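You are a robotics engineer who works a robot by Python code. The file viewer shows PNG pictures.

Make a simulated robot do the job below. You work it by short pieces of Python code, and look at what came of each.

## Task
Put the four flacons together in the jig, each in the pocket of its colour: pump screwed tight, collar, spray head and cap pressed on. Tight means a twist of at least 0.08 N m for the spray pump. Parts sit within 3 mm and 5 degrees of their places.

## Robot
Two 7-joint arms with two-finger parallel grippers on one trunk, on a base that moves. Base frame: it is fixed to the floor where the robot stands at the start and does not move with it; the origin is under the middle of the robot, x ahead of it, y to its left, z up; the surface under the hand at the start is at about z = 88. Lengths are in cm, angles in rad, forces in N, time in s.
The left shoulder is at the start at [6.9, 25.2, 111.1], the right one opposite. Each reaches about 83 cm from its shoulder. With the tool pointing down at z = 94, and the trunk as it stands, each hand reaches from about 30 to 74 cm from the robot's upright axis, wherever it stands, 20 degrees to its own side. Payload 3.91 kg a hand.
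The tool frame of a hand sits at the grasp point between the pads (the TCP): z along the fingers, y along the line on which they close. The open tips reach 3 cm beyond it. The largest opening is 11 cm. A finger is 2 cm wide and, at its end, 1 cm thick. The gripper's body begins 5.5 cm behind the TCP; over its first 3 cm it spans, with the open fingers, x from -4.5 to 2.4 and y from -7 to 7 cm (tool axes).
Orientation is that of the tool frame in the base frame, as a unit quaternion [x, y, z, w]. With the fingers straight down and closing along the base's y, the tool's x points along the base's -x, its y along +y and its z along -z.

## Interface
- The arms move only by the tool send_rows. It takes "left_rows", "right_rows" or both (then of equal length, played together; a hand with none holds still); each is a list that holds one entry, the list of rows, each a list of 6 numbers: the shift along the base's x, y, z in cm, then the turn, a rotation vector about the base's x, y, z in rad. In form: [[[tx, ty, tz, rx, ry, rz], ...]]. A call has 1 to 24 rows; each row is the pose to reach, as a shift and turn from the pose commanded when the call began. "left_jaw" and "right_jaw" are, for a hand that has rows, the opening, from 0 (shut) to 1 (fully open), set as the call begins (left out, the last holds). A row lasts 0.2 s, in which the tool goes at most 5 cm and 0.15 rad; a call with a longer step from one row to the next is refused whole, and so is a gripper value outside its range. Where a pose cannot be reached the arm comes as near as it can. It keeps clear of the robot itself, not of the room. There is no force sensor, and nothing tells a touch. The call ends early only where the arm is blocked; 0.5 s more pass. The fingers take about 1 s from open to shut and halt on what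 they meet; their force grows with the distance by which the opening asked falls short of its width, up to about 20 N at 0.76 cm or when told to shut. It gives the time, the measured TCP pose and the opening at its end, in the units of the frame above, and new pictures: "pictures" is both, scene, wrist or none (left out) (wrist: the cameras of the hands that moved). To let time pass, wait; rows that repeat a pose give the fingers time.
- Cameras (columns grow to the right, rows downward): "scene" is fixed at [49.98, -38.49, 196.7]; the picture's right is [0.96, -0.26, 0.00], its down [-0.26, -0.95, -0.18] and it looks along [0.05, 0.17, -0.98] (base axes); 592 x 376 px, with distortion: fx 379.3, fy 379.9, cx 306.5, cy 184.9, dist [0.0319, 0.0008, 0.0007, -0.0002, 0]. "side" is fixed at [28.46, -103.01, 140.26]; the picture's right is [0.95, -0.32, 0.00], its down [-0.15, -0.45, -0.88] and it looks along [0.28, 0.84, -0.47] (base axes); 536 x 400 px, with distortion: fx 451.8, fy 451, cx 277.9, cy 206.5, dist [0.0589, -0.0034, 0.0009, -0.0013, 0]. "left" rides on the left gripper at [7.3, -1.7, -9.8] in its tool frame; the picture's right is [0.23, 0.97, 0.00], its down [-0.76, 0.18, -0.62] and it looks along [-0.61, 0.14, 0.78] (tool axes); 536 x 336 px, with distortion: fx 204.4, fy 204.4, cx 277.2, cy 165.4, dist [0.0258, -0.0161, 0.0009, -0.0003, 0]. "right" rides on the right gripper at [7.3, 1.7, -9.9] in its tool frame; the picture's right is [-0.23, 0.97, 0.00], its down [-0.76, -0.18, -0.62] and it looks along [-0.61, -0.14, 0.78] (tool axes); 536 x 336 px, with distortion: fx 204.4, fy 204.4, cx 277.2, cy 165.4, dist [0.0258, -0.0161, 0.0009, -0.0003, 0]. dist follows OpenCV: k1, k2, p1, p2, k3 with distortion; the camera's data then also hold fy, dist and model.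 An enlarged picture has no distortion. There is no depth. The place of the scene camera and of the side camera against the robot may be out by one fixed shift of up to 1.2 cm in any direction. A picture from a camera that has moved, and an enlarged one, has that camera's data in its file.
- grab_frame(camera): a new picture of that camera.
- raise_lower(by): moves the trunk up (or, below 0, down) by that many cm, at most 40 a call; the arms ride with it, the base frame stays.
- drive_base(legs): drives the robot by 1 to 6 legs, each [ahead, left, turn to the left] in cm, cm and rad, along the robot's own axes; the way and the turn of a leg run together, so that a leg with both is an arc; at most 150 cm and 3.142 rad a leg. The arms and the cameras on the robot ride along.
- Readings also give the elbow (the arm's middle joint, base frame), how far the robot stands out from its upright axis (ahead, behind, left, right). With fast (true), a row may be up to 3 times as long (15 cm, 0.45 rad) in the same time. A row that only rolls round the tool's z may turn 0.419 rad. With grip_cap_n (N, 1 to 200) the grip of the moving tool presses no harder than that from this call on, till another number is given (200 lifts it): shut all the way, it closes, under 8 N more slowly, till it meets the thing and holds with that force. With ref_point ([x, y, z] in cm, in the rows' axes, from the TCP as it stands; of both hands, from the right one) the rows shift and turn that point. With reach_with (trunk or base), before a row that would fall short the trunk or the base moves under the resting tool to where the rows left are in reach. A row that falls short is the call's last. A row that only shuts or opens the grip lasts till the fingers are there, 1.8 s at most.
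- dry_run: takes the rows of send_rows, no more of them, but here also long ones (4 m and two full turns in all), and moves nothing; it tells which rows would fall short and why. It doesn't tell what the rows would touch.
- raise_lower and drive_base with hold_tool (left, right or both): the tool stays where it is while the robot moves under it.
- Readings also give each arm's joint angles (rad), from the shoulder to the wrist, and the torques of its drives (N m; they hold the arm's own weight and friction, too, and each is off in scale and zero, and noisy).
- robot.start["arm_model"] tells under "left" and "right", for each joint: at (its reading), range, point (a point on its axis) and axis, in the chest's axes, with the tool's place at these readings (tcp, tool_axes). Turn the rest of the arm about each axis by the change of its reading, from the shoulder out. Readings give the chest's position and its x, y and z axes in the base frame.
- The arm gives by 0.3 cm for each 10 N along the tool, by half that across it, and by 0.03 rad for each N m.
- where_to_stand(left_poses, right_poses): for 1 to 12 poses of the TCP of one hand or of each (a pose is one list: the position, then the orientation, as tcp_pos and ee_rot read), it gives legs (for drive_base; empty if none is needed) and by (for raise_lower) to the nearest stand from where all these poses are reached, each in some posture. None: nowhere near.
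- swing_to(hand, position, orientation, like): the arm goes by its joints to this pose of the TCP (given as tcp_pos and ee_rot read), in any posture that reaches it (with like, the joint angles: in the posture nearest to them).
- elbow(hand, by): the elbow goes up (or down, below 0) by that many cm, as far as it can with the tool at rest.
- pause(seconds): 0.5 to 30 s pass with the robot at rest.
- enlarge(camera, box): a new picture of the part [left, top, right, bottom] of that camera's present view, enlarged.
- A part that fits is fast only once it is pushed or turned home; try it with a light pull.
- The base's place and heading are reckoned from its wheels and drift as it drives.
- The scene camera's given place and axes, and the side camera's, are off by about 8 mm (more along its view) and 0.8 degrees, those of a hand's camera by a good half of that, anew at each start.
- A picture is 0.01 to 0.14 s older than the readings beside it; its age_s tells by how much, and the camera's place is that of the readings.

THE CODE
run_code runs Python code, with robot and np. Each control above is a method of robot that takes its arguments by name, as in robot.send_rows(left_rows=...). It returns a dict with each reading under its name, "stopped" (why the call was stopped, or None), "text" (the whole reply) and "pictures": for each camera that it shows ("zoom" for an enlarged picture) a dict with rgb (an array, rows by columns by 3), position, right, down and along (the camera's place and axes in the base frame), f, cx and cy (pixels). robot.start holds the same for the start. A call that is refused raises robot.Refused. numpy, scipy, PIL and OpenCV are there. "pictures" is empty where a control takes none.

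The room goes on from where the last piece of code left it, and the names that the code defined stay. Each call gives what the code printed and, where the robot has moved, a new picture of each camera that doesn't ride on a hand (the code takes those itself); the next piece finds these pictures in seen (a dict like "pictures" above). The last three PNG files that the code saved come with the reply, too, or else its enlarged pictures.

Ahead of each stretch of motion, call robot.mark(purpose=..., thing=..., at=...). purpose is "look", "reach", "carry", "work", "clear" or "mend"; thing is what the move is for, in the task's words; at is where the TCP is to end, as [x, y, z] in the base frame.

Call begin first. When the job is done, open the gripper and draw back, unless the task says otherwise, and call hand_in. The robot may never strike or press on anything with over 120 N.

Request:
begin()

```text
The code runs in /workdir/runs/start0.
time: 0.0
left_tcp_pos: [35.05, 10.61, 113.13]
left_ee_rot: [0.0, 1.0, 0.0, 0.0]
left_finger_gap: 11.0
left_joint angles: [2.32, 0.501, -1.121, 2.065, 2.056, -1.943, 1.707]
left_joint torques: [9.97, -0.24, 7.96, -0.9, 0.02, 0.05, 0.05]
left_elbow: [36.26, 38.81, 119.67]
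right_tcp_pos: [35.25, -25.05, 115.38]
right_ee_rot: [0.001, 1.0, 0.0, 0.0]
right_finger_gap: 10.98
right_joint angles: [0.318, 2.36, 0.705, 2.119, -0.71, 1.47, -2.274]
right_joint torques: [8.95, 6.01, 4.97, -4.86, 0.01, 0.08, 0.0]
right_elbow: [13.67, -47.28, 135.16]
trunk travel left (down, up): [-37.5, 13.9]
robot x, y, heading: [-0.06, 0.07, 0.002]
stands out: [43.5, 30.0, 46.0, 55.1]
chest position: [5.03, 0.0, 111.99]
chest axes: [[0.8749, 0.0, -0.4843], [0.0, 1.0, 0.0], [0.4843, 0.0, 0.8749]]
at 0 s; pictures: scene, side
```

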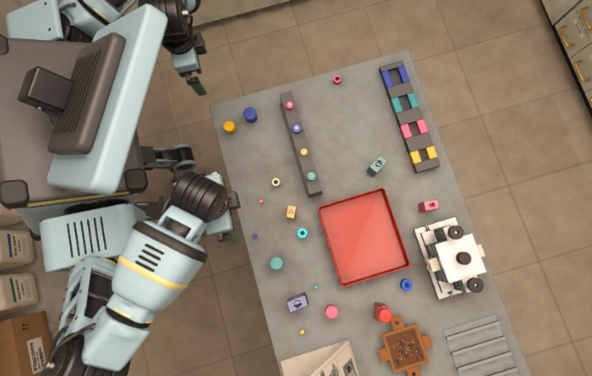

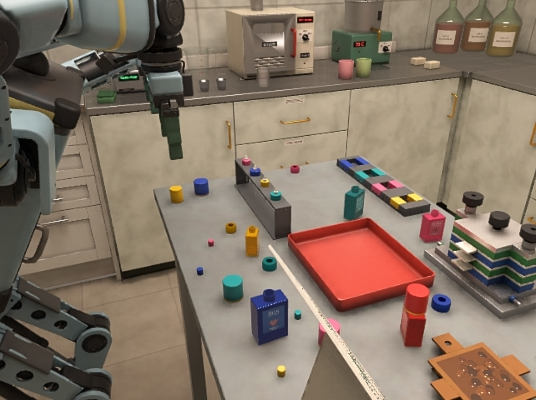

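```python
from PIL import Image
import cv2
print(robot.start.keys())
print(robot.start['arm_model'])
def save(p,name):
    Image.fromarray(p['rgb']).save(name)
for i,b in enumerate([[200,60,360,210],[230,190,380,350],[340,40,500,230]]):
    r=robot.enlarge(camera='scene',box=b)
    p=r['pictures']['zoom']; print(p['rgb'].shape,{k:v for k,v in p.items() if k!='rgb'})
    save(p,f'z{i}.png')
```

```text
dict_keys(['stopped', 'text', 'time', 'left_tcp_pos', 'left_ee_rot', 'left_finger_gap', 'left_joint angles', 'left_joint torques', 'left_elbow', 'right_tcp_pos', 'right_ee_rot', 'right_finger_gap', 'right_joint angles', 'right_joint torques', 'right_elbow', 'trunk travel left (down, up)', 'robot x, y, heading', 'stands out', 'chest position', 'chest axes', 'pictures', 'arm_model'])
{'left': {'at': [2.31919, 0.50126, -1.1212, 2.0656, 2.0567, -1.94185, 1.70693], 'range': [[-1.15192, 2.96706], [-0.40143, 2.56563], [-2.56563, 2.56563], [0.03491, 2.51327], [-2.86234, 2.86234], [-2.00713, 2.00713], [-3.00197, 3.00197]], 'point': [[2.0, 18.2, 0.0], [2.0, 25.2, 0.0], [8.42, 30.0, 5.96], [23.45, 38.82, 21.7], [22.37, 29.89, 26.66], [16.39, 10.6, 32.01], [19.05, 10.6, 27.2]], 'axis': [[0.0, -1.0, 0.0], [-0.6804, 0.0, 0.7328], [-0.6427, -0.4805, -0.5967], [0.7658, -0.3811, -0.5179], [0.2863, 0.9233, -0.2561], [-0.8668, 0.1357, -0.4798], [-0.4843, 0.0001, 0.8749]], 'slides': [False, False, False, False, False, False, False], 'tcp': [25.59, 10.6, 15.39], 'tool_axes': [[-0.8749, 0.0, -0.4843], [0.0, 1.0, -0.0001], [0.4843, -0.0001, -0.8749]]}, 'right': {'at': [0.31852, 2.35916, 0.70424, 2.11813, -0.71, 1.46974, -2.27381], 'range': [[-1.15192, 2.96706], [-0.40143, 2.56563], [-2.56563, 2.56563], [0.03491, 2.51327], [-2.86234, 2.86234], [-2.00713, 2.00713], [-3.00197, 3.00197]], 'point': [[2.0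, -18.2, 0.0], [2.0, -25.2, 0.0], [-0.22, -32.24, 6.72], [-3.65, -47.29, 24.43], [2.7, -40.91, 29.4], [15.48, -25.06, 34.07], [18.14, -25.06, 29.26]], 'axis': [[0.0, -1.0, 0.0], [-0.9497, 0.0, -0.3131], [-0.2221, -0.7051, 0.6735], [-0.7832, 0.5404, 0.3075], [0.6115, 0.759, 0.2235], [-0.6673, 0.6465, -0.3697], [0.4847, 0.0, -0.8747]], 'slides': [False, False, False, False, False, False, False], 'tcp': [24.68, -25.06, 17.45], 'tool_axes': [[-0.8747, 0.0, -0.4847], [0.0, 1.0, 0.0], [0.4847, 0.0, -0.8747]]}}
(380, 592, 3) {'position': array([ 49.98, -38.49, 196.7 ]), 'right': array([ 0.965 , -0.2621,  0.    ]), 'down': array([-0.2578, -0.9493, -0.1797]), 'along': array([ 0.0471,  0.1734, -0.9837]), 'f': 963.8, 'cx': 362.9, 'cy': 315.9, 'age_s': 0.114}
(380, 592, 3) {'position': array([ 49.98, -38.49, 196.7 ]), 'right': array([ 0.965 , -0.2621,  0.    ]), 'down': array([-0.2578, -0.9493, -0.1797]), 'along': array([ 0.0471,  0.1734, -0.9837]), 'f': 907.8, 'cx': 299.4, 'cy': -12.3, 'age_s': 0.114}
(380, 592, 3) {'position': array([ 49.98, -38.49, 196.7 ]), 'right': array([ 0.965 , -0.2621,  0.    ]), 'down': array([-0.2578, -0.9493, -0.1797]), 'along': array([ 0.0471,  0.1734, -0.9837]), 'f': 761.8, 'cx': 69.6, 'cy': 289.2, 'age_s': 0.114}
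at 0 s; pictures: z0.png, z1.png, z2.png
```

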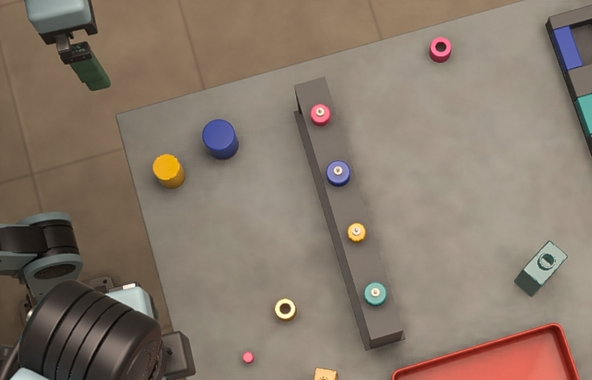

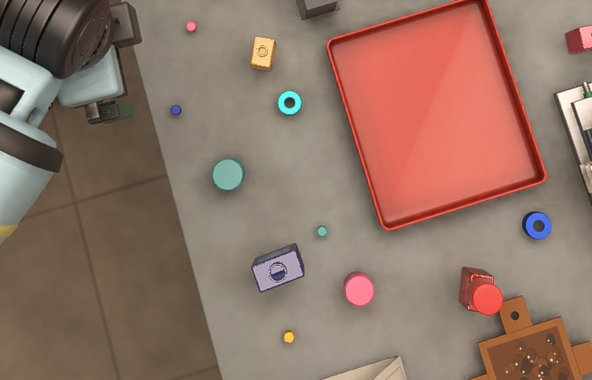

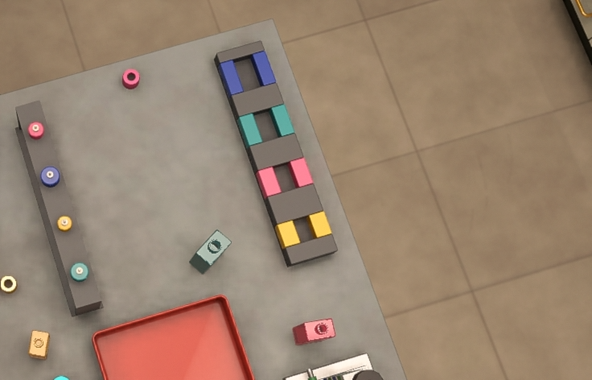

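```python
Z={}
def zoom(cam,b,name,up=1):
    r=robot.enlarge(camera=cam,box=b)
    p=r['pictures']['zoom']; Z[name]=p
    im=Image.fromarray(p['rgb'])
    if up!=1: im=im.resize((int(im.width*up),int(im.height*up)),Image.BICUBIC)
    im.save(name+'.png')
    return p
zoom('side',[220,140,320,240],'s0',2)
zoom('side',[190,210,330,350],'s1',2)
zoom('side',[325,140,455,250],'s2',2)
for n in ['s0','s1','s2']: print(Z[n]['rgb'].shape,Z[n]['f'],Z[n]['cx'],Z[n]['cy'])
print(robot.start['text'])
```

```text
(396, 536, 3) 1785.9 298.9 263.1
(396, 536, 3) 1283.7 318.3 -10.0
(396, 536, 3) 1624.0 -132.7 238.9
time: 0.0
left_tcp_pos: [35.05, 10.61, 113.13]
left_ee_rot: [0.0, 1.0, 0.0, 0.0]
left_finger_gap: 11.0
left_joint angles: [2.32, 0.501, -1.121, 2.065, 2.056, -1.943, 1.707]
left_joint torques: [9.97, -0.24, 7.96, -0.9, 0.02, 0.05, 0.05]
left_elbow: [36.26, 38.81, 119.67]
right_tcp_pos: [35.25, -25.05, 115.38]
right_ee_rot: [0.001, 1.0, 0.0, 0.0]
right_finger_gap: 10.98
right_joint angles: [0.318, 2.36, 0.705, 2.119, -0.71, 1.47, -2.274]
right_joint torques: [8.95, 6.01, 4.97, -4.86, 0.01, 0.08, 0.0]
right_elbow: [13.67, -47.28, 135.16]
trunk travel left (down, up): [-37.5, 13.9]
robot x, y, heading: [-0.06, 0.07, 0.002]
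stands out: [43.5, 30.0, 46.0, 55.1]
chest position: [5.03, 0.0, 111.99]
chest axes: [[0.8749, 0.0, -0.4843], [0.0, 1.0, 0.0], [0.4843, 0.0, 0.8749]]
at 0 s; pictures: s0.png, s1.png, s2.png
```

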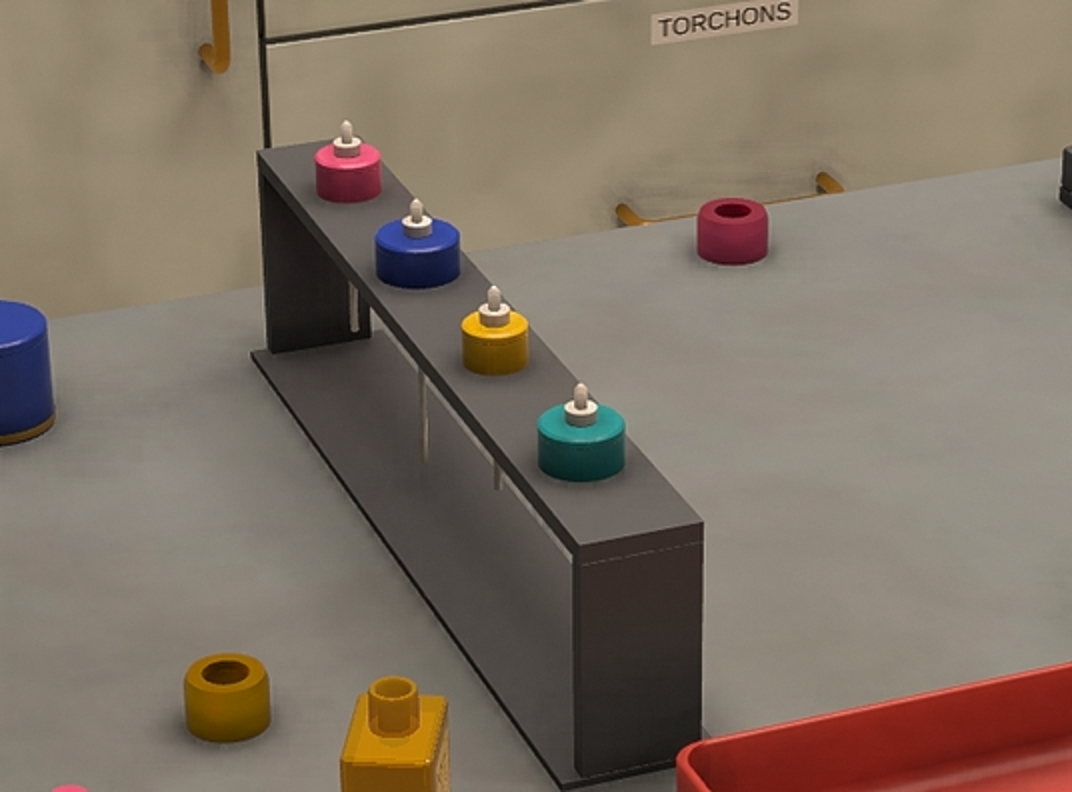

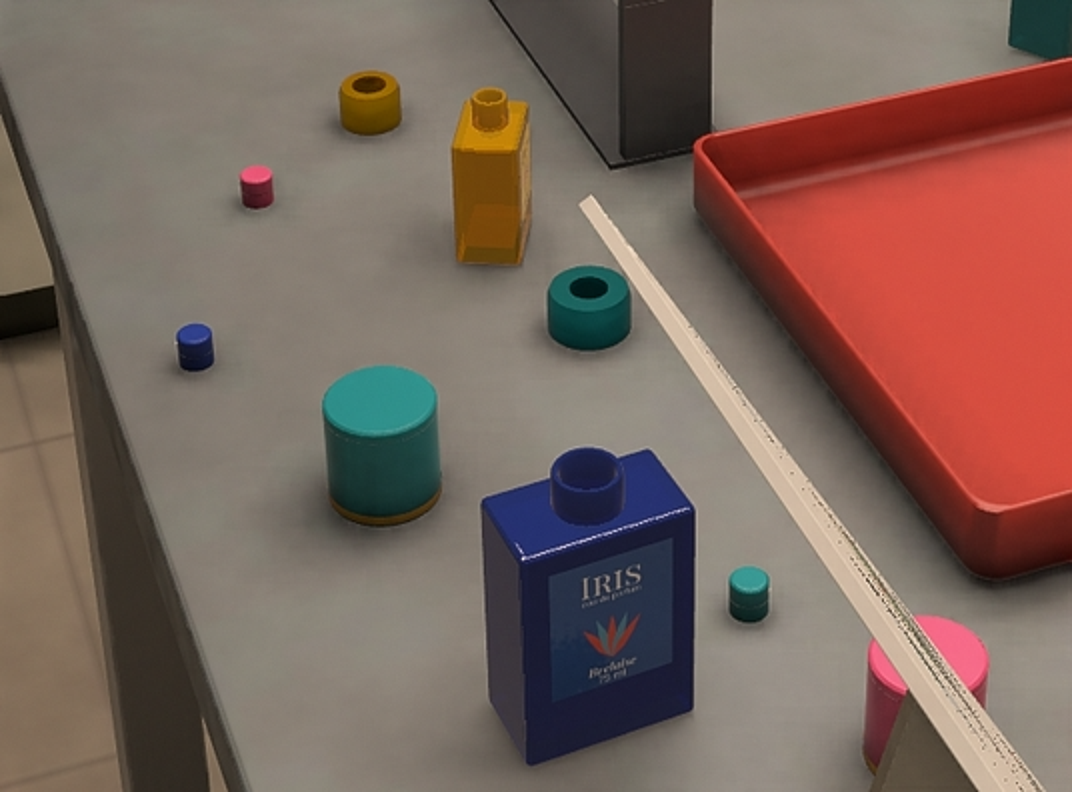

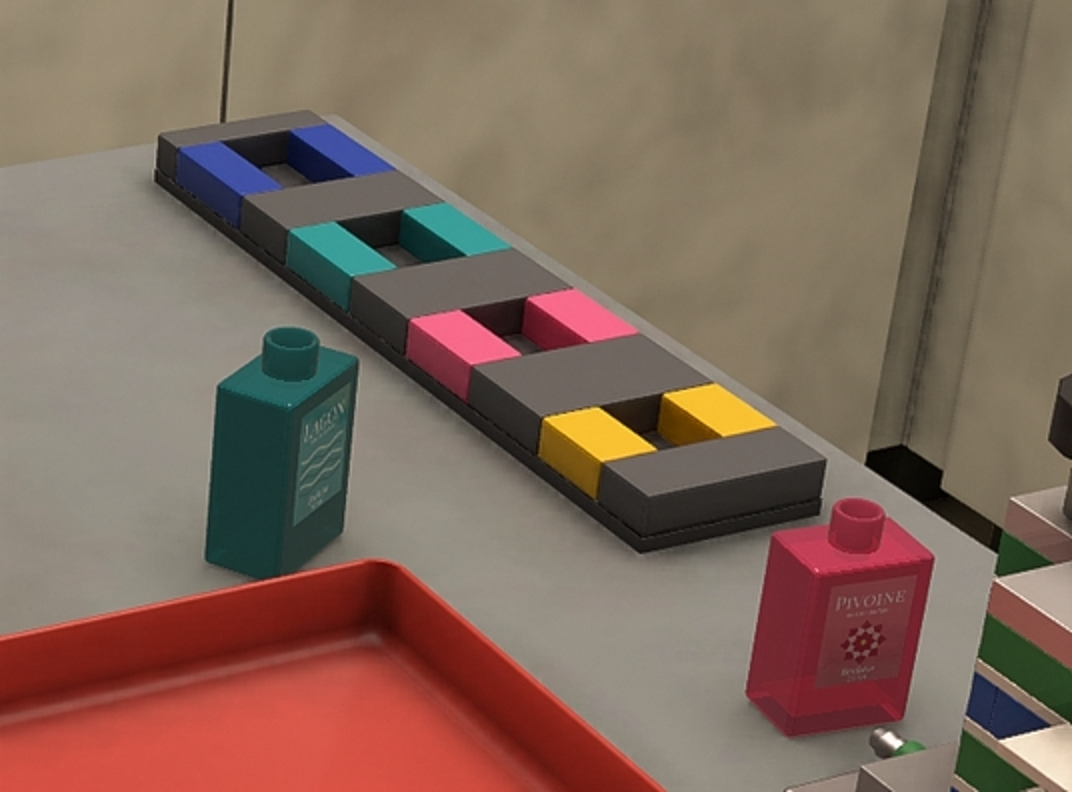

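```python
zoom('side',[260,270,460,400],'s3',2)
for c in ['left','right']:
    r=robot.grab_frame(camera=c); p=r['pictures'][c]; Z[c+'0']=p
    print({k:v for k,v in p.items() if k!='rgb'})
    Image.fromarray(p['rgb']).resize((1072,672),Image.BICUBIC).save(c+'0.png')
```

```text
{'position': array([ 27.71,   9.06, 122.96]), 'right': array([-2.273e-01,  9.738e-01,  8.000e-04]), 'down': array([0.7623, 0.1774, 0.6223]), 'along': array([ 0.606 ,  0.142 , -0.7827]), 'f': 204.4, 'cx': 277.2, 'cy': 165.4, 'fy': 204.4, 'dist': array([ 0.0258, -0.0161,  0.0009, -0.0003,  0.    ]), 'model': 'radial', 'age_s': 0.031}
{'position': array([ 27.72, -23.43, 125.27]), 'right': array([2.264e-01, 9.741e-01, 5.000e-04]), 'down': array([ 0.7604, -0.1771,  0.6247]), 'along': array([ 0.6086, -0.141 , -0.7808]), 'f': 204.4, 'cx': 277.2, 'cy': 165.4, 'fy': 204.4, 'dist': array([ 0.0258, -0.0161,  0.0009, -0.0003,  0.    ]), 'model': 'radial', 'age_s': 0.048}
at 0 s; pictures: s3.png, left0.png, right0.png
```

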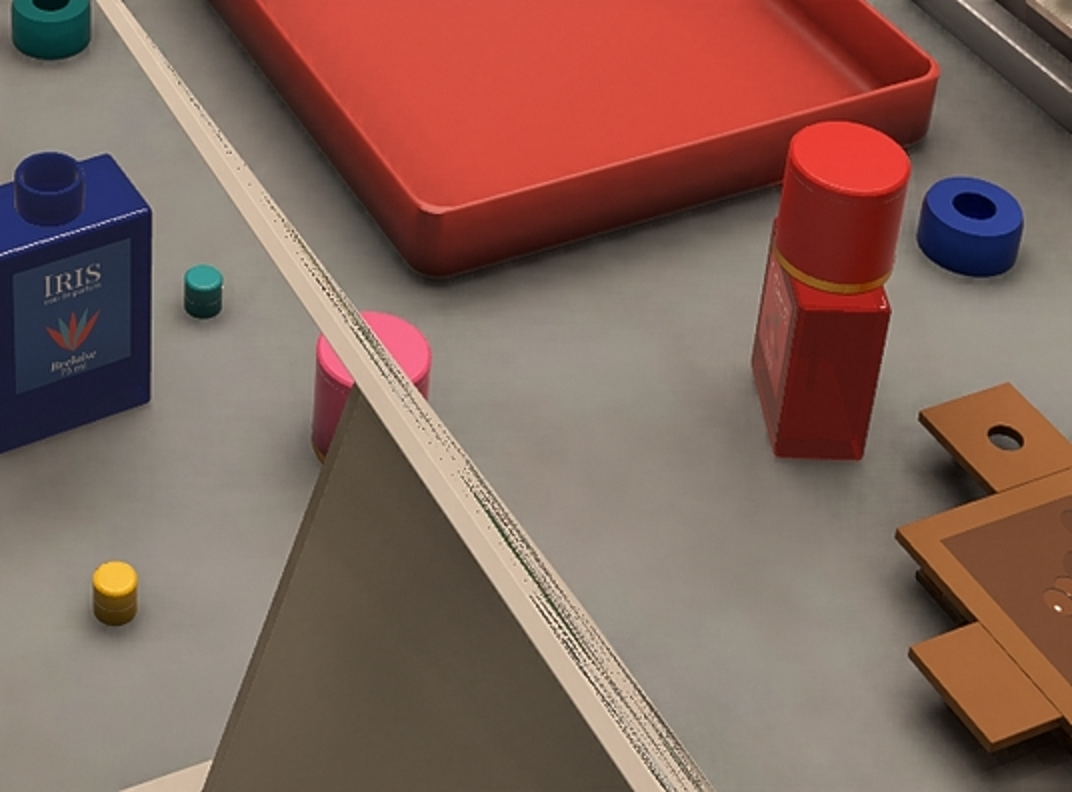

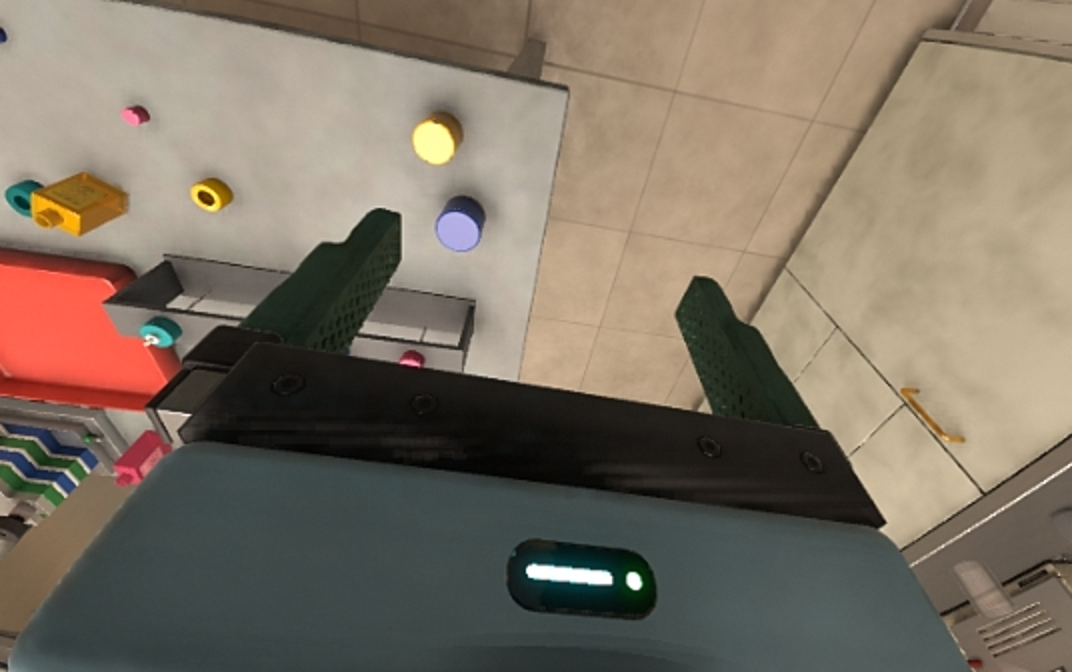

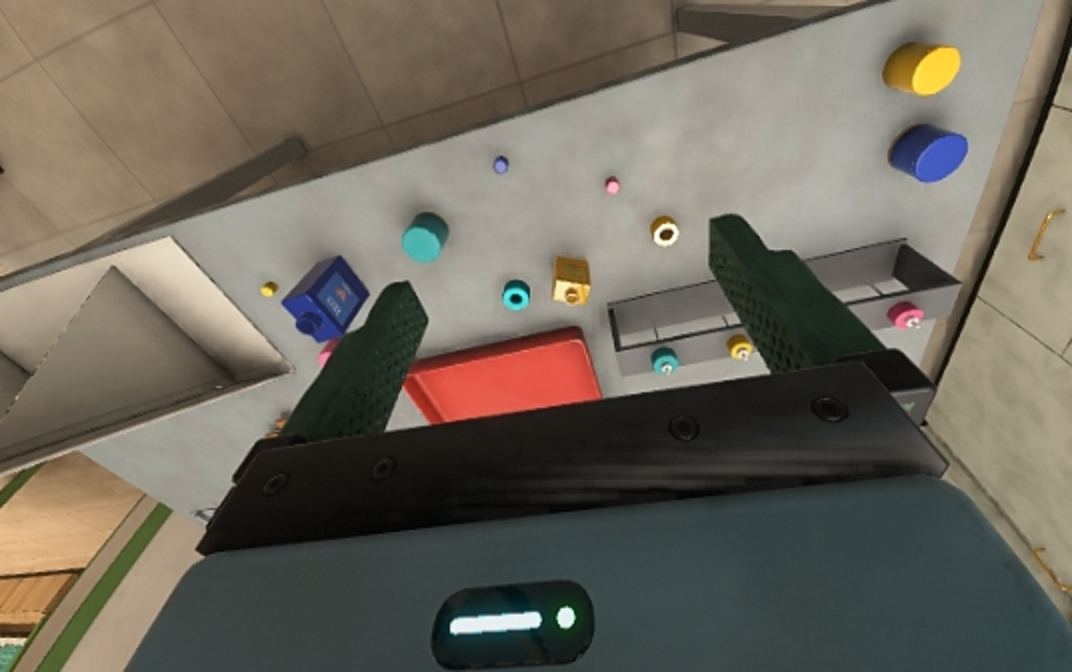

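```python
from scipy.spatial.transform import Rotation as Rot
from scipy.optimize import least_squares
np.set_printoptions(precision=3,suppress=True,linewidth=150)
def camR(p):
    R=np.array([p['right'],p['down'],p['along']],float)
    U,_,Vt=np.linalg.svd(R); return U@Vt
def Kd(p):
    K=np.array([[p['f'],0,p['cx']],[0,p.get('fy',p['f']),p['cy']],[0,0,1.]])
    d=np.array(p.get('dist',np.zeros(5)),float)
    return K,d
def proj(P,p):
    P=np.atleast_2d(np.array(P,float)); K,d=Kd(p)
    Q=(P-p['position'])@camR(p).T
    uv,_=cv2.projectPoints(Q,np.zeros(3),np.zeros(3),K,d)
    return uv[:,0,:]
def ray(uv,p):
    K,d=Kd(p)
    n=cv2.undistortPoints(np.array([[uv]],float),K,d)[0,0]
    v=camR(p).T@np.array([n[0],n[1],1.]); return v/np.linalg.norm(v)
def onz(uv,p,z):
    v=ray(uv,p); o=np.array(p['position']); return o+v*(z-o[2])/v[2]
def tri(obs):
    A=np.zeros((3,3));b=np.zeros(3)
    for uv,p in obs:
        v=ray(uv,p);M=np.eye(3)-np.outer(v,v);A+=M;b+=M@p['position']
    X=np.linalg.solve(A,b)
    return X,[np.linalg.norm(np.cross(X-p['position'],ray(uv,p))) for uv,p in obs]
S0=robot.start['pictures']
sc,sd=S0['scene'],S0['side']
print({k:v for k,v in sc.items() if k!='rgb'})
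pts={'capY':((229,126),(176,188)),'capB':((250,114),(201,181)),'capT':((276.5,263),(232.5,281)),'capP':((331.5,311.5),(329,326)),
'colY':((276,182),(231,225)),'colT':((302,233),(269,261)),'colP':((337,79),(295,167)),'colB':((406,285),(441,299)),
'hP':((261.5,201),(211,241.5)),'hB':((255,236.5),(200,269)),'hT':((315.5,287),(298,312)),'hY':((302,332),(281,368)),
'bY':((291,212),(252,228)),'bB':((297,303),(269,293)),'bT':((378,163),(356,186)),'bP':((432,205),(436,211)),
'pP':((289.5,104.5),(246,156)),'pB':((296.5,127.5),(255,166)),'pY':((304,151),(265,177)),'pT':((311,175),(276,189)),
}
for k,(a,b) in pts.items():
    X,e=tri([(a,sc),(b,sd)]); print(k,X,np.round(e,2))
for k,uv in {'tabA':(210,103),'tabB':(407,51),'tabC':(280,375),'tabD':(529,375)}.items(): print(k,onz(uv,sc,88))
for k,uv in {'jB':(395,76),'jT':(404,102.5),'jP':(414,129),'jY':(424,156)}.items(): print(k,onz(uv,sc,90.5))
```

```text
{'position': array([ 49.98, -38.49, 196.7 ]), 'right': array([ 0.965, -0.262,  0.   ]), 'down': array([-0.258, -0.949, -0.18 ]), 'along': array([ 0.047,  0.173, -0.984]), 'f': 379.3, 'cx': 306.5, 'cy': 184.9, 'fy': 379.9, 'dist': array([ 0.032,  0.001,  0.001, -0.   ,  0.   ]), 'model': 'radial', 'age_s': 0.114}
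capY [37.449  3.14  90.433] [0.33 0.33]
capB [44.194  5.103 90.538] [0.39 0.39]
capT [ 41.54  -38.585  90.396] [0.1 0.1]
capP [ 52.804 -54.751  90.683] [0.32 0.32]
colY [ 46.722 -16.262  88.623] [0.13 0.13]
colT [ 50.363 -32.453  88.683] [0.06 0.06]
colP [72.221  9.742 88.884] [0.44 0.44]
colB [ 74.311 -53.614  89.523] [0.3 0.3]
hP [ 41.284 -20.424  87.846] [0.11 0.11]
hB [ 37.181 -29.843  88.047] [0.01 0.01]
hT [ 50.372 -47.759  88.36 ] [0.32 0.32]
hY [ 43.76  -58.07   88.275] [0.34 0.34]
bY [ 48.821 -26.377  93.143] [0.05 0.05]
bB [ 44.708 -49.699  95.353] [0.28 0.28]
bT [ 75.323 -19.962  95.682] [0.06 0.06]
bP [ 86.139 -34.757  94.909] [0.12 0.12]
pP [55.761  2.223 97.178] [0.38 0.38]
pB [56.032 -4.728 97.158] [0.27 0.27]
pY [ 56.349 -11.701  97.159] [0.2 0.2]
pT [ 56.559 -18.657  97.233] [0.06 0.06]
tabA [33.629 12.567 88.   ]
tabB [96.239 13.129 88.   ]
tabC [ 35.032 -66.778  88.   ]
tabD [ 98.277 -83.447  88.   ]
jB [89.285  5.21  90.5  ]
jT [89.338 -3.469 90.5  ]
jP [ 89.658 -12.011  90.5  ]
jY [ 89.911 -20.478  90.5  ]
at 0 s; pictures: none, as the robot has not moved
```

```python
zoom('side',[0,130,270,400],'s4',2)
zoom('scene',[0,0,300,376],'z4',2)
q=[0,1,0,0]
for nm,kw in {'R jig':dict(right_poses=[[89.5,y,z]+q for y in (5,-20.5) for z in (96,110)]),
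 'L jig':dict(left_poses=[[89.5,y,z]+q for y in (5,-20.5) for z in (96,110)]),
 'R all':dict(right_poses=[[89.5,y,z]+q for y in (5,-20.5) for z in (96,110)]+[[37,-30,91]+q,[44,-58,91]+q,[41,-20,91]+q]),
 'both':dict(right_poses=[[89.5,y,z]+q for y in (-3.5,-20.5) for z in (96,110)]+[[37,-30,91]+q,[44,-58,91]+q,[41,-20,91]+q],left_poses=[[89.5,y,z]+q for y in (5,-20.5) for z in (96,110)]+[[37.5,3,92]+q]),
 }.items():
    try:
        r=robot.where_to_stand(**kw); print(nm,r['text'])
    except robot.Refused as e: print(nm,'refused',e)
```

```text
R jig legs: [[52.5, 37.5, 0.0]]
by: 0.0
L jig legs: [[15.0, -22.5, 0.0], [0.0, 0.0, -1.047]]
by: 10.0
R all legs: [[120.0, -37.5, 0.0], [0.0, 0.0, -1.571]]
by: -10.0
both legs: None
by: None
at 0 s; pictures: scene, side, s4.png, z4.png
```

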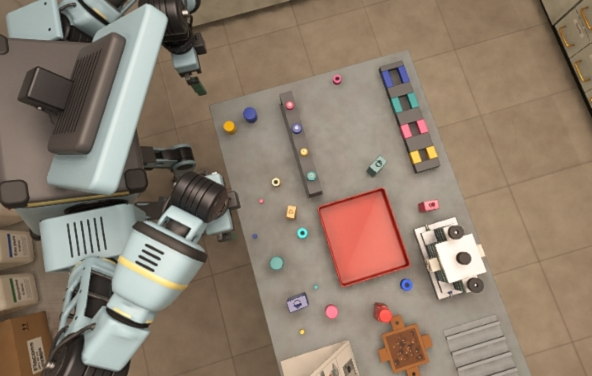

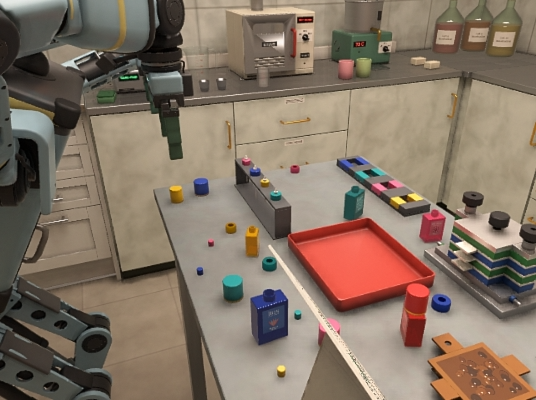

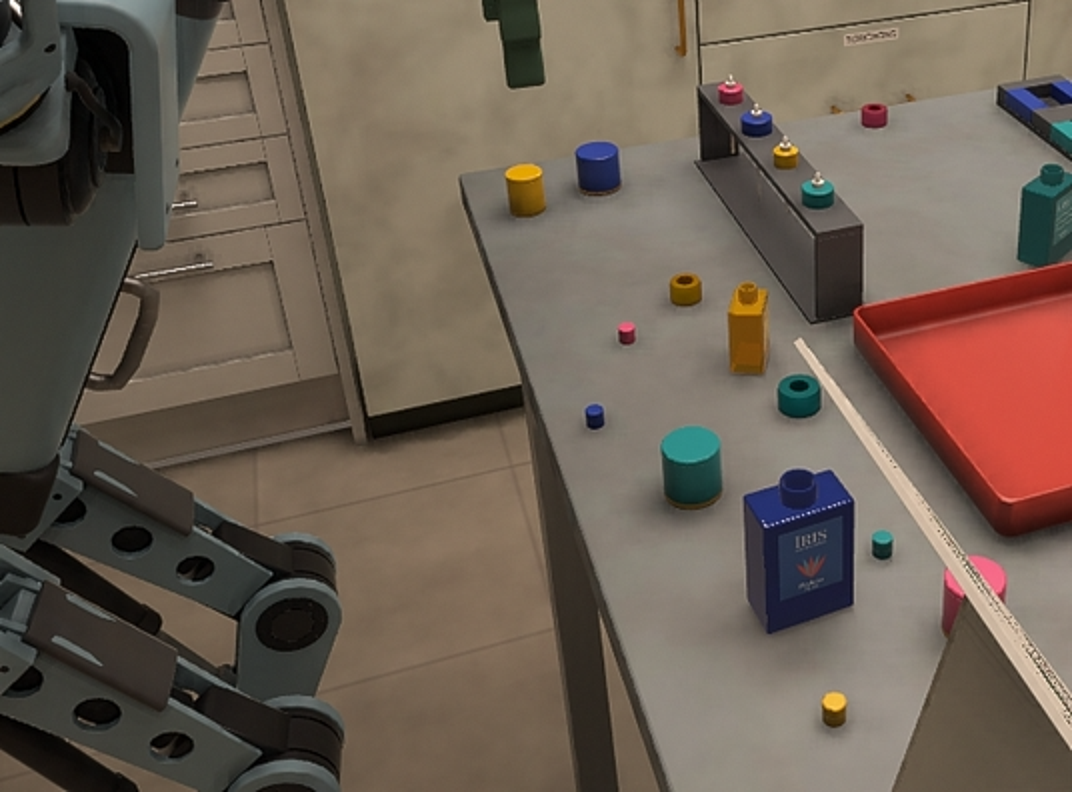

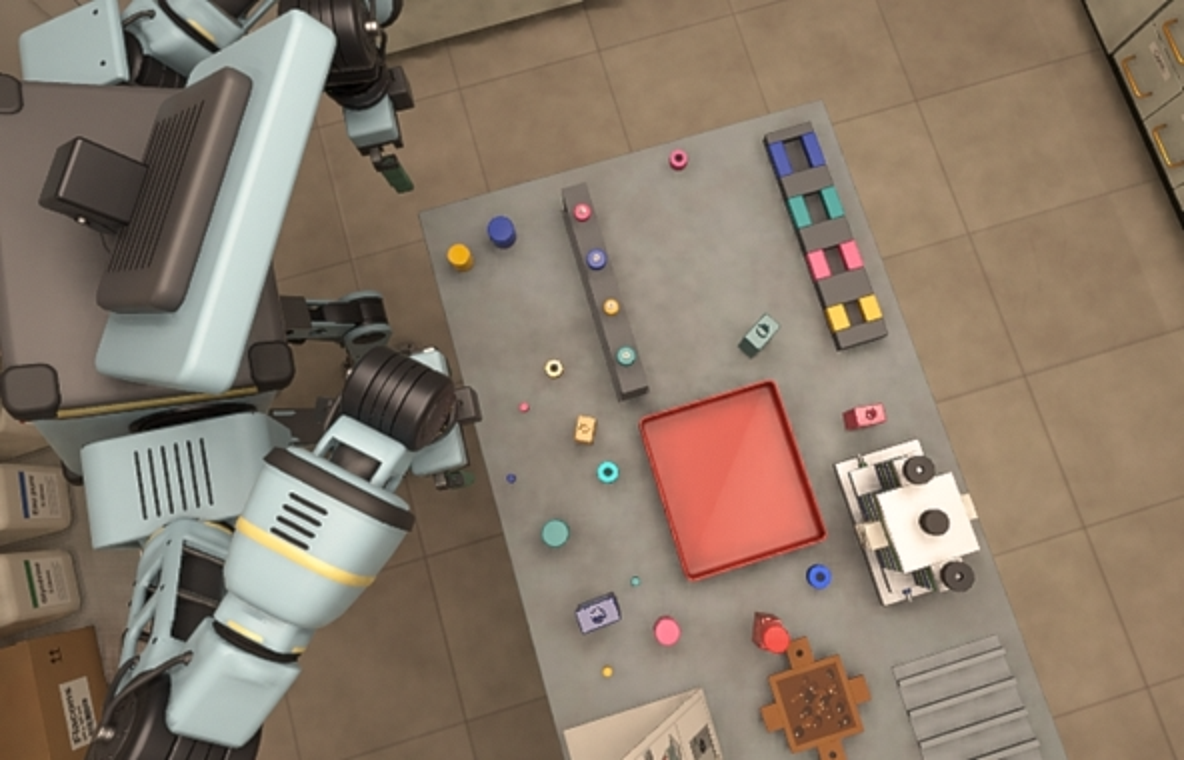

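```python
zoom('scene',[275,320,375,376],'z5',2)
zoom('scene',[350,55,450,118],'z6',2)
zoom('scene',[365,112,465,175],'z7',2)
```

```text
at 0 s; pictures: z5.png, z6.png, z7.png
```

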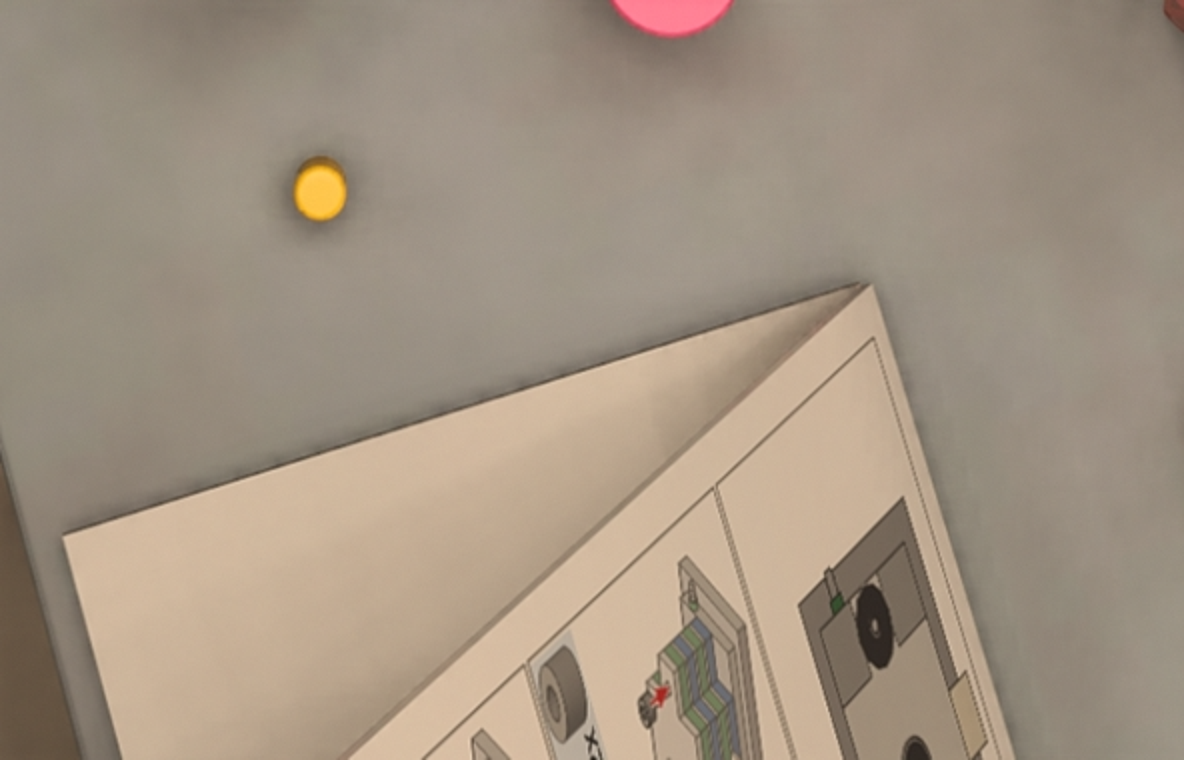

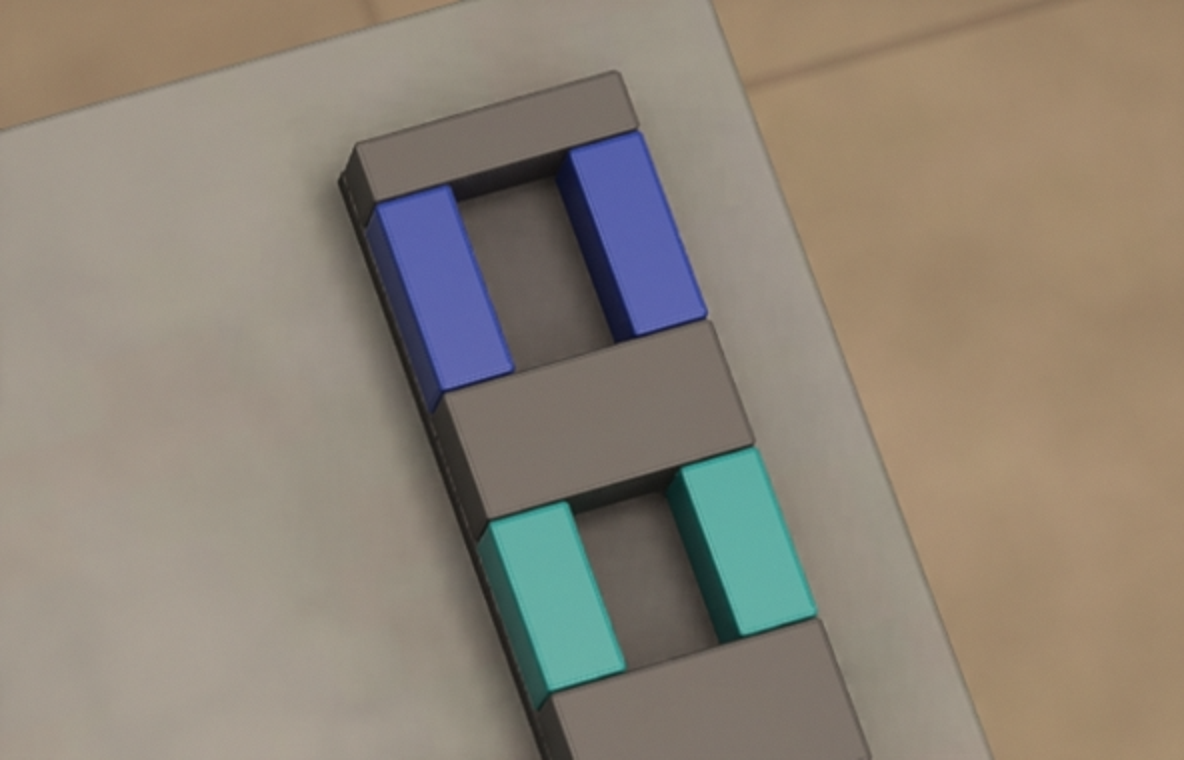

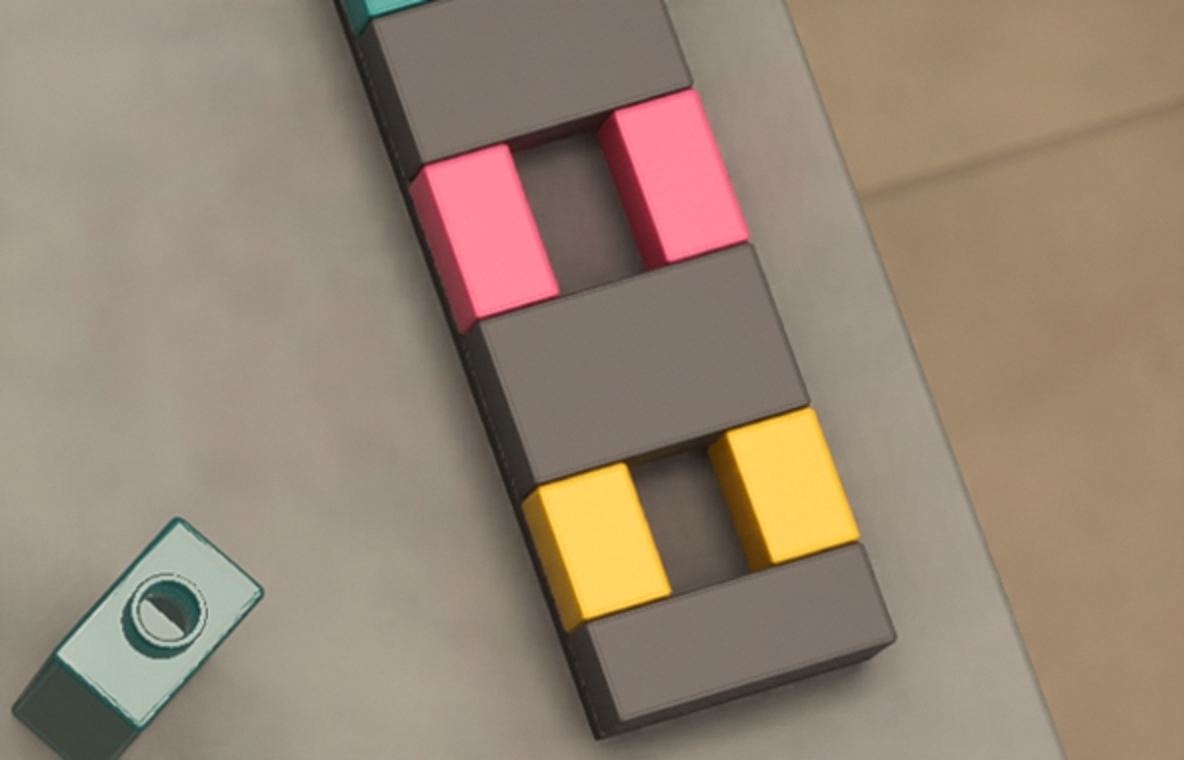

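```python
AM=robot.start['arm_model']
def fk_chest(hand,qj,full=False):
    m=AM[hand]; R=np.eye(3); t=np.zeros(3); pts=[];axs=[]
    for i in range(7):
        a=np.array(m['axis'][i]);a=a/np.linalg.norm(a);p=np.array(m['point'][i])
        pts.append(R@p+t);axs.append(R@a)
        Ri=Rot.from_rotvec(a*(qj[i]-m['at'][i])).as_matrix()
        t=R@(p-Ri@p)+t; R=R@Ri
    P=R@np.array(m['tcp'])+t; RT=R@np.array(m['tool_axes']).T
    return (P,RT,np.array(pts),np.array(axs)) if full else (P,RT)
st=robot.start
C=np.array(st['chest axes']).T; cp=np.array(st['chest position'])
for h in ['left','right']:
    P,R,pts_,ax_=fk_chest(h,st[h+'_joint angles'],True); print(C@P+cp, Rot.from_matrix(C@R).as_quat()); print(pts_@C.T+cp)
for x in (70,75,80,85,90):
    for h,p0 in (('right',st['right_tcp_pos']),):
        r=robot.dry_run(right_rows=[[[x-p0[0],0,96-p0[2],0,0,0]]]); print(x,r['text'])
```

```text
[ 34.894  10.61  113.096] [-0.     1.     0.     0.001]
[[  6.78   18.2   111.021]
 [  6.78   25.2   111.021]
 [ 15.283  29.998 113.134]
 [ 36.052  38.812 119.644]
 [ 37.508  29.884 124.51 ]
 [ 34.865  10.597 132.092]
 [ 34.871  10.6   126.596]]
[ 35.048 -25.038 115.284] [-0.001  1.    -0.001 -0.   ]
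[[  6.78  -18.2   111.021]
 [  6.78  -25.2   111.021]
 [  8.097 -32.234 117.981]
 [ 13.683 -47.268 135.148]
 [ 21.638 -40.876 136.409]
 [ 35.06  -25.012 134.281]
 [ 35.054 -25.02  128.784]]
70 right hand would fall short: row 1 (row 1: joint 2 at its end (1 is at the shoulder); short by 9.2 cm and 0.0 rad; another posture of the arm reaches the last pose; with reach_with the robot looks for a place from which the rows are in reach)
75 right hand would fall short: row 1 (row 1: joint 2 at its end (1 is at the shoulder); short by 15.1 cm and 0.0 rad; no clear posture reaches the last pose from here; it does with the base 10.0 cm ahead and 0.0 to the left; it does with the tool turned by [0.0, -0.524, 0.0] rad about the base axes; with reach_with the robot looks for a place from which the rows are in reach)
80 right hand would fall short: row 1 (row 1: joint 2 at its end (1 is at the shoulder); short by 20.4 cm and 0.0 rad; no clear posture reaches the last pose from here; it does with the base 20.0 cm ahead and 0.0 to the left; with reach_with the robot looks for a place from which the rows are in reach)
85 right hand would fall short: row 1 (row 1: joint 2 at its end (1 is at the shoulder); short by 25.8 cm and 0.0 rad; no clear posture reaches the last pose from here; it does with the base 20.0 cm ahead and 0.0 to the left; with reach_with the robot looks for a place from which the rows are in reach)
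90 right hand would fall short: row 1 (row 1: joint 2 at its end (1 is at the shoulder); short by 31.0 cm and 0.0 rad; no clear posture reaches the last pose from here; it does with the base 30.0 cm ahead and 0.0 to the left; with reach_with the robot looks for a place from which the rows are in reach)
at 0 s; pictures: scene, side
```

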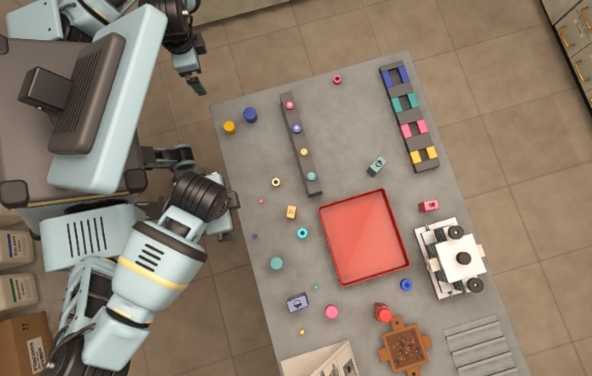

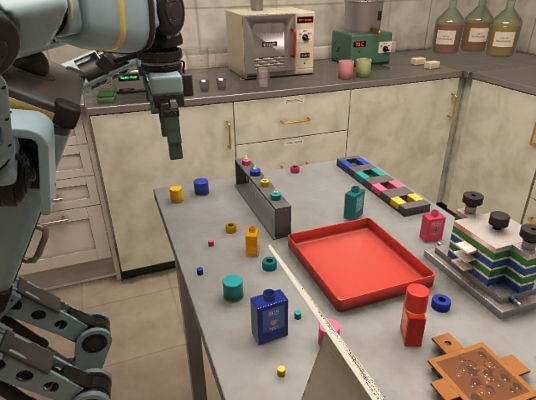

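```python
def ony(uv,p,y):
    v=ray(uv,p); o=np.array(p['position']); return o+v*(y-o[1])/v[1]
def onx(uv,p,x):
    v=ray(uv,p); o=np.array(p['position']); return o+v*(x-o[0])/v[0]
s4=Z['s4'];z4=Z['z4']
h=lambda u,v:((u+.5)/2-.5,(v+.5)/2-.5)
for nm,uv in {'handle top':(157,290),'handle bot':(120,380),'belly low':(58,470),'belly mid':(125,275),'plate corner':(163,245),'plate top':(175,60)}.items():
    print(nm,[ony(h(*uv),s4,y) for y in (0,-10,-18)])
print('knee L',tri([(h(292,620),s4),(h(365,333),z4)]))
print('knee L front',tri([(h(340,620),s4),(h(388,333),z4)]))
R0=Z['right0'];L0=Z['left0']
print('card top',tri([((268.5,246.5),sd),(h(294,371),R0)]))
print('card base',onz(h(172,236),R0,88),onz(h(65,535),Z['z5'],88),onz(h(870,285),Z['z5'],88))
print('leg foot',onz(h(295,143),R0,0),onz(h(680,20),R0,0),onz(h(535,45),L0,0))
print('corner',tri([(h(568,88),L0),(h(420,212),z4),(h(460,175),s4)]))
zoom('right',[0,0,268,168],'r1',2)
zoom('right',[268,0,536,168],'r2',2)
zoom('side',[0,0,270,200],'s5',2)
```

```text
handle top [array([ 7.414,  0.   , 86.112]), array([  9.457, -10.   ,  91.369]), array([ 11.091, -18.   ,  95.574])]
handle bot [array([ 3.009,  0.   , 78.473]), array([  5.48 , -10.   ,  84.471]), array([  7.456, -18.   ,  89.27 ])]
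belly low [array([-3.354,  0.   , 70.932]), array([ -0.266, -10.   ,  77.662]), array([  2.205, -18.   ,  83.047])]
belly mid [array([ 5.488,  0.   , 87.844]), array([  7.718, -10.   ,  92.932]), array([  9.502, -18.   ,  97.003])]
plate corner [array([ 8.677,  0.   , 89.962]), array([ 10.597, -10.   ,  94.844]), array([ 12.134, -18.   ,  98.751])]
plate top [array([ 12.681,   0.   , 104.837]), array([ 14.213, -10.   , 108.276]), array([ 15.438, -18.   , 111.027])]
knee L (array([ 9.173, 11.296, 39.864]), [np.float64(0.007007986706573279), np.float64(0.007007986706569776)])
knee L front (array([13.759, 10.146, 39.495]), [np.float64(0.039641093509132384), np.float64(0.03964109350913669)])
card top (array([ 45.195, -48.051, 102.51 ]), [np.float64(0.39275430595986266), np.float64(0.3927543059598799)])
card base [ 36.683 -63.792  88.   ] [ 35.97  -63.546  88.   ] [ 55.006 -63.181  88.   ]
leg foot [  41.646 -102.53     0.   ] [37.988  5.424  0.   ] [36.475  6.2    0.   ]
corner (array([32.533, 11.73 , 87.137]), [np.float64(0.5947074140196346), np.float64(0.9527401351162369), np.float64(0.5281558632998345)])
at 0 s; pictures: r1.png, r2.png, s5.png
```

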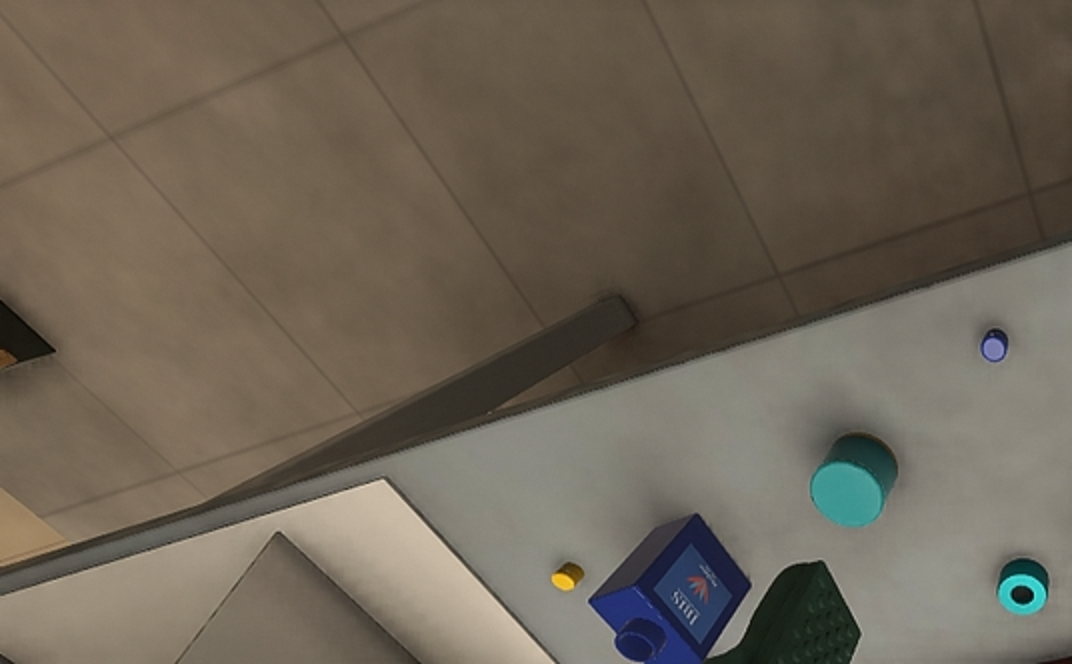

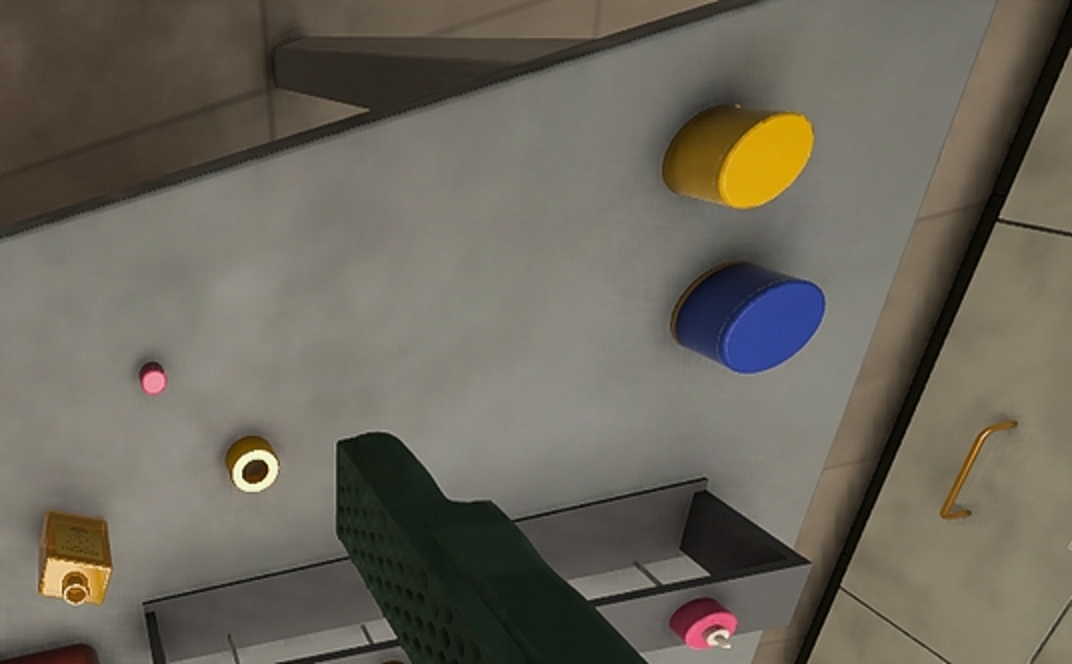

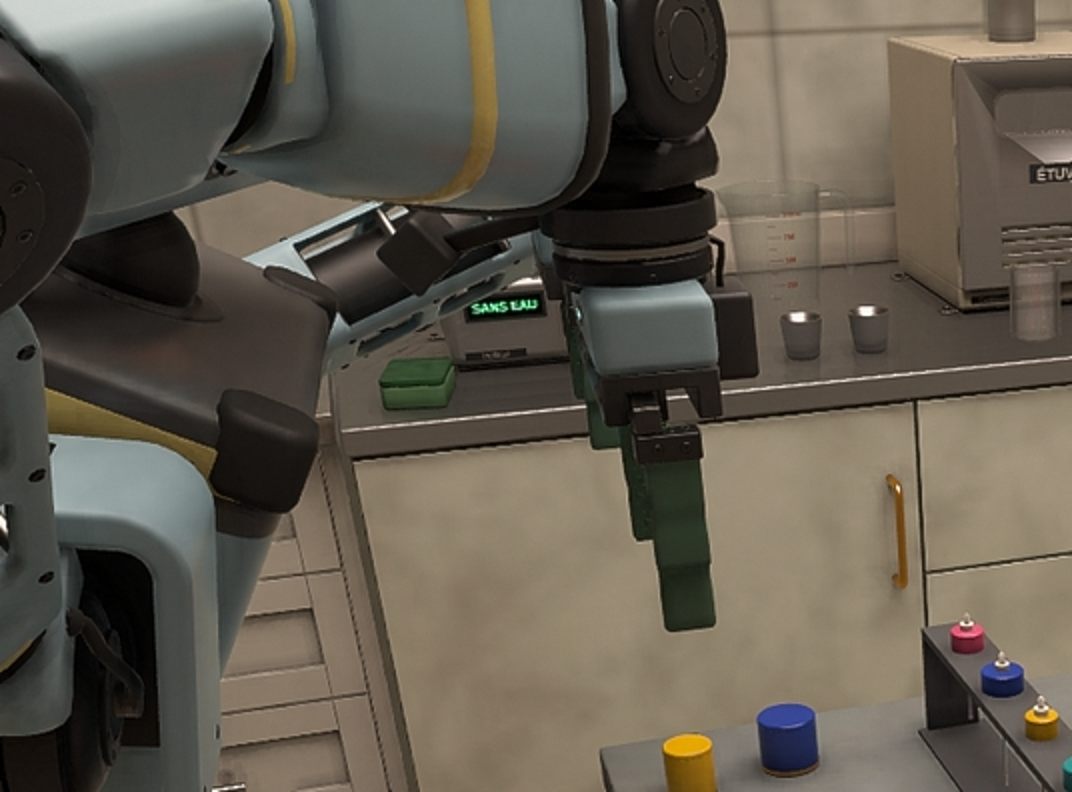

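```python
print('card top',ony((268.5,246.5),sd,-63.4), ony((385,399),sd,-63.4))
im=cv2.resize(sc['rgb'],None,fx=2,fy=2,interpolation=cv2.INTER_CUBIC).copy()
for R_,z_,col in ((30,10,(0,255,0)),(20,10,(255,255,0))):
    P=[[R_*np.cos(a),R_*np.sin(a),z_] for a in np.linspace(0,2*np.pi,60)]
    for u,v in proj(P,sc): cv2.circle(im,(int(u*2),int(v*2)),2,col,-1)
Image.fromarray(im).save('a.png')
zoom('scene',[100,110,250,260],'z8',2)
for pp,nm in ((R0,'R'),(L0,'L'),(sd,'side')): print(nm,proj([[30,0,10],[25,-20,10],[25,20,10],[20,0,10]],pp))
```

```text
card top [ 40.751 -63.4   113.221] [ 58.894 -63.4    82.159]
R [[331.629  -8.657]
 [283.406  -9.727]
 [381.122 -38.68 ]
 [329.89  -40.367]]
L [[255.198   2.106]
 [207.889 -27.738]
 [303.257   1.159]
 [259.25  -28.912]]
side [[179.896 420.133]
 [171.046 486.723]
 [158.145 376.598]
 [147.535 429.774]]
at 0 s; pictures: a.png, z8.png
```

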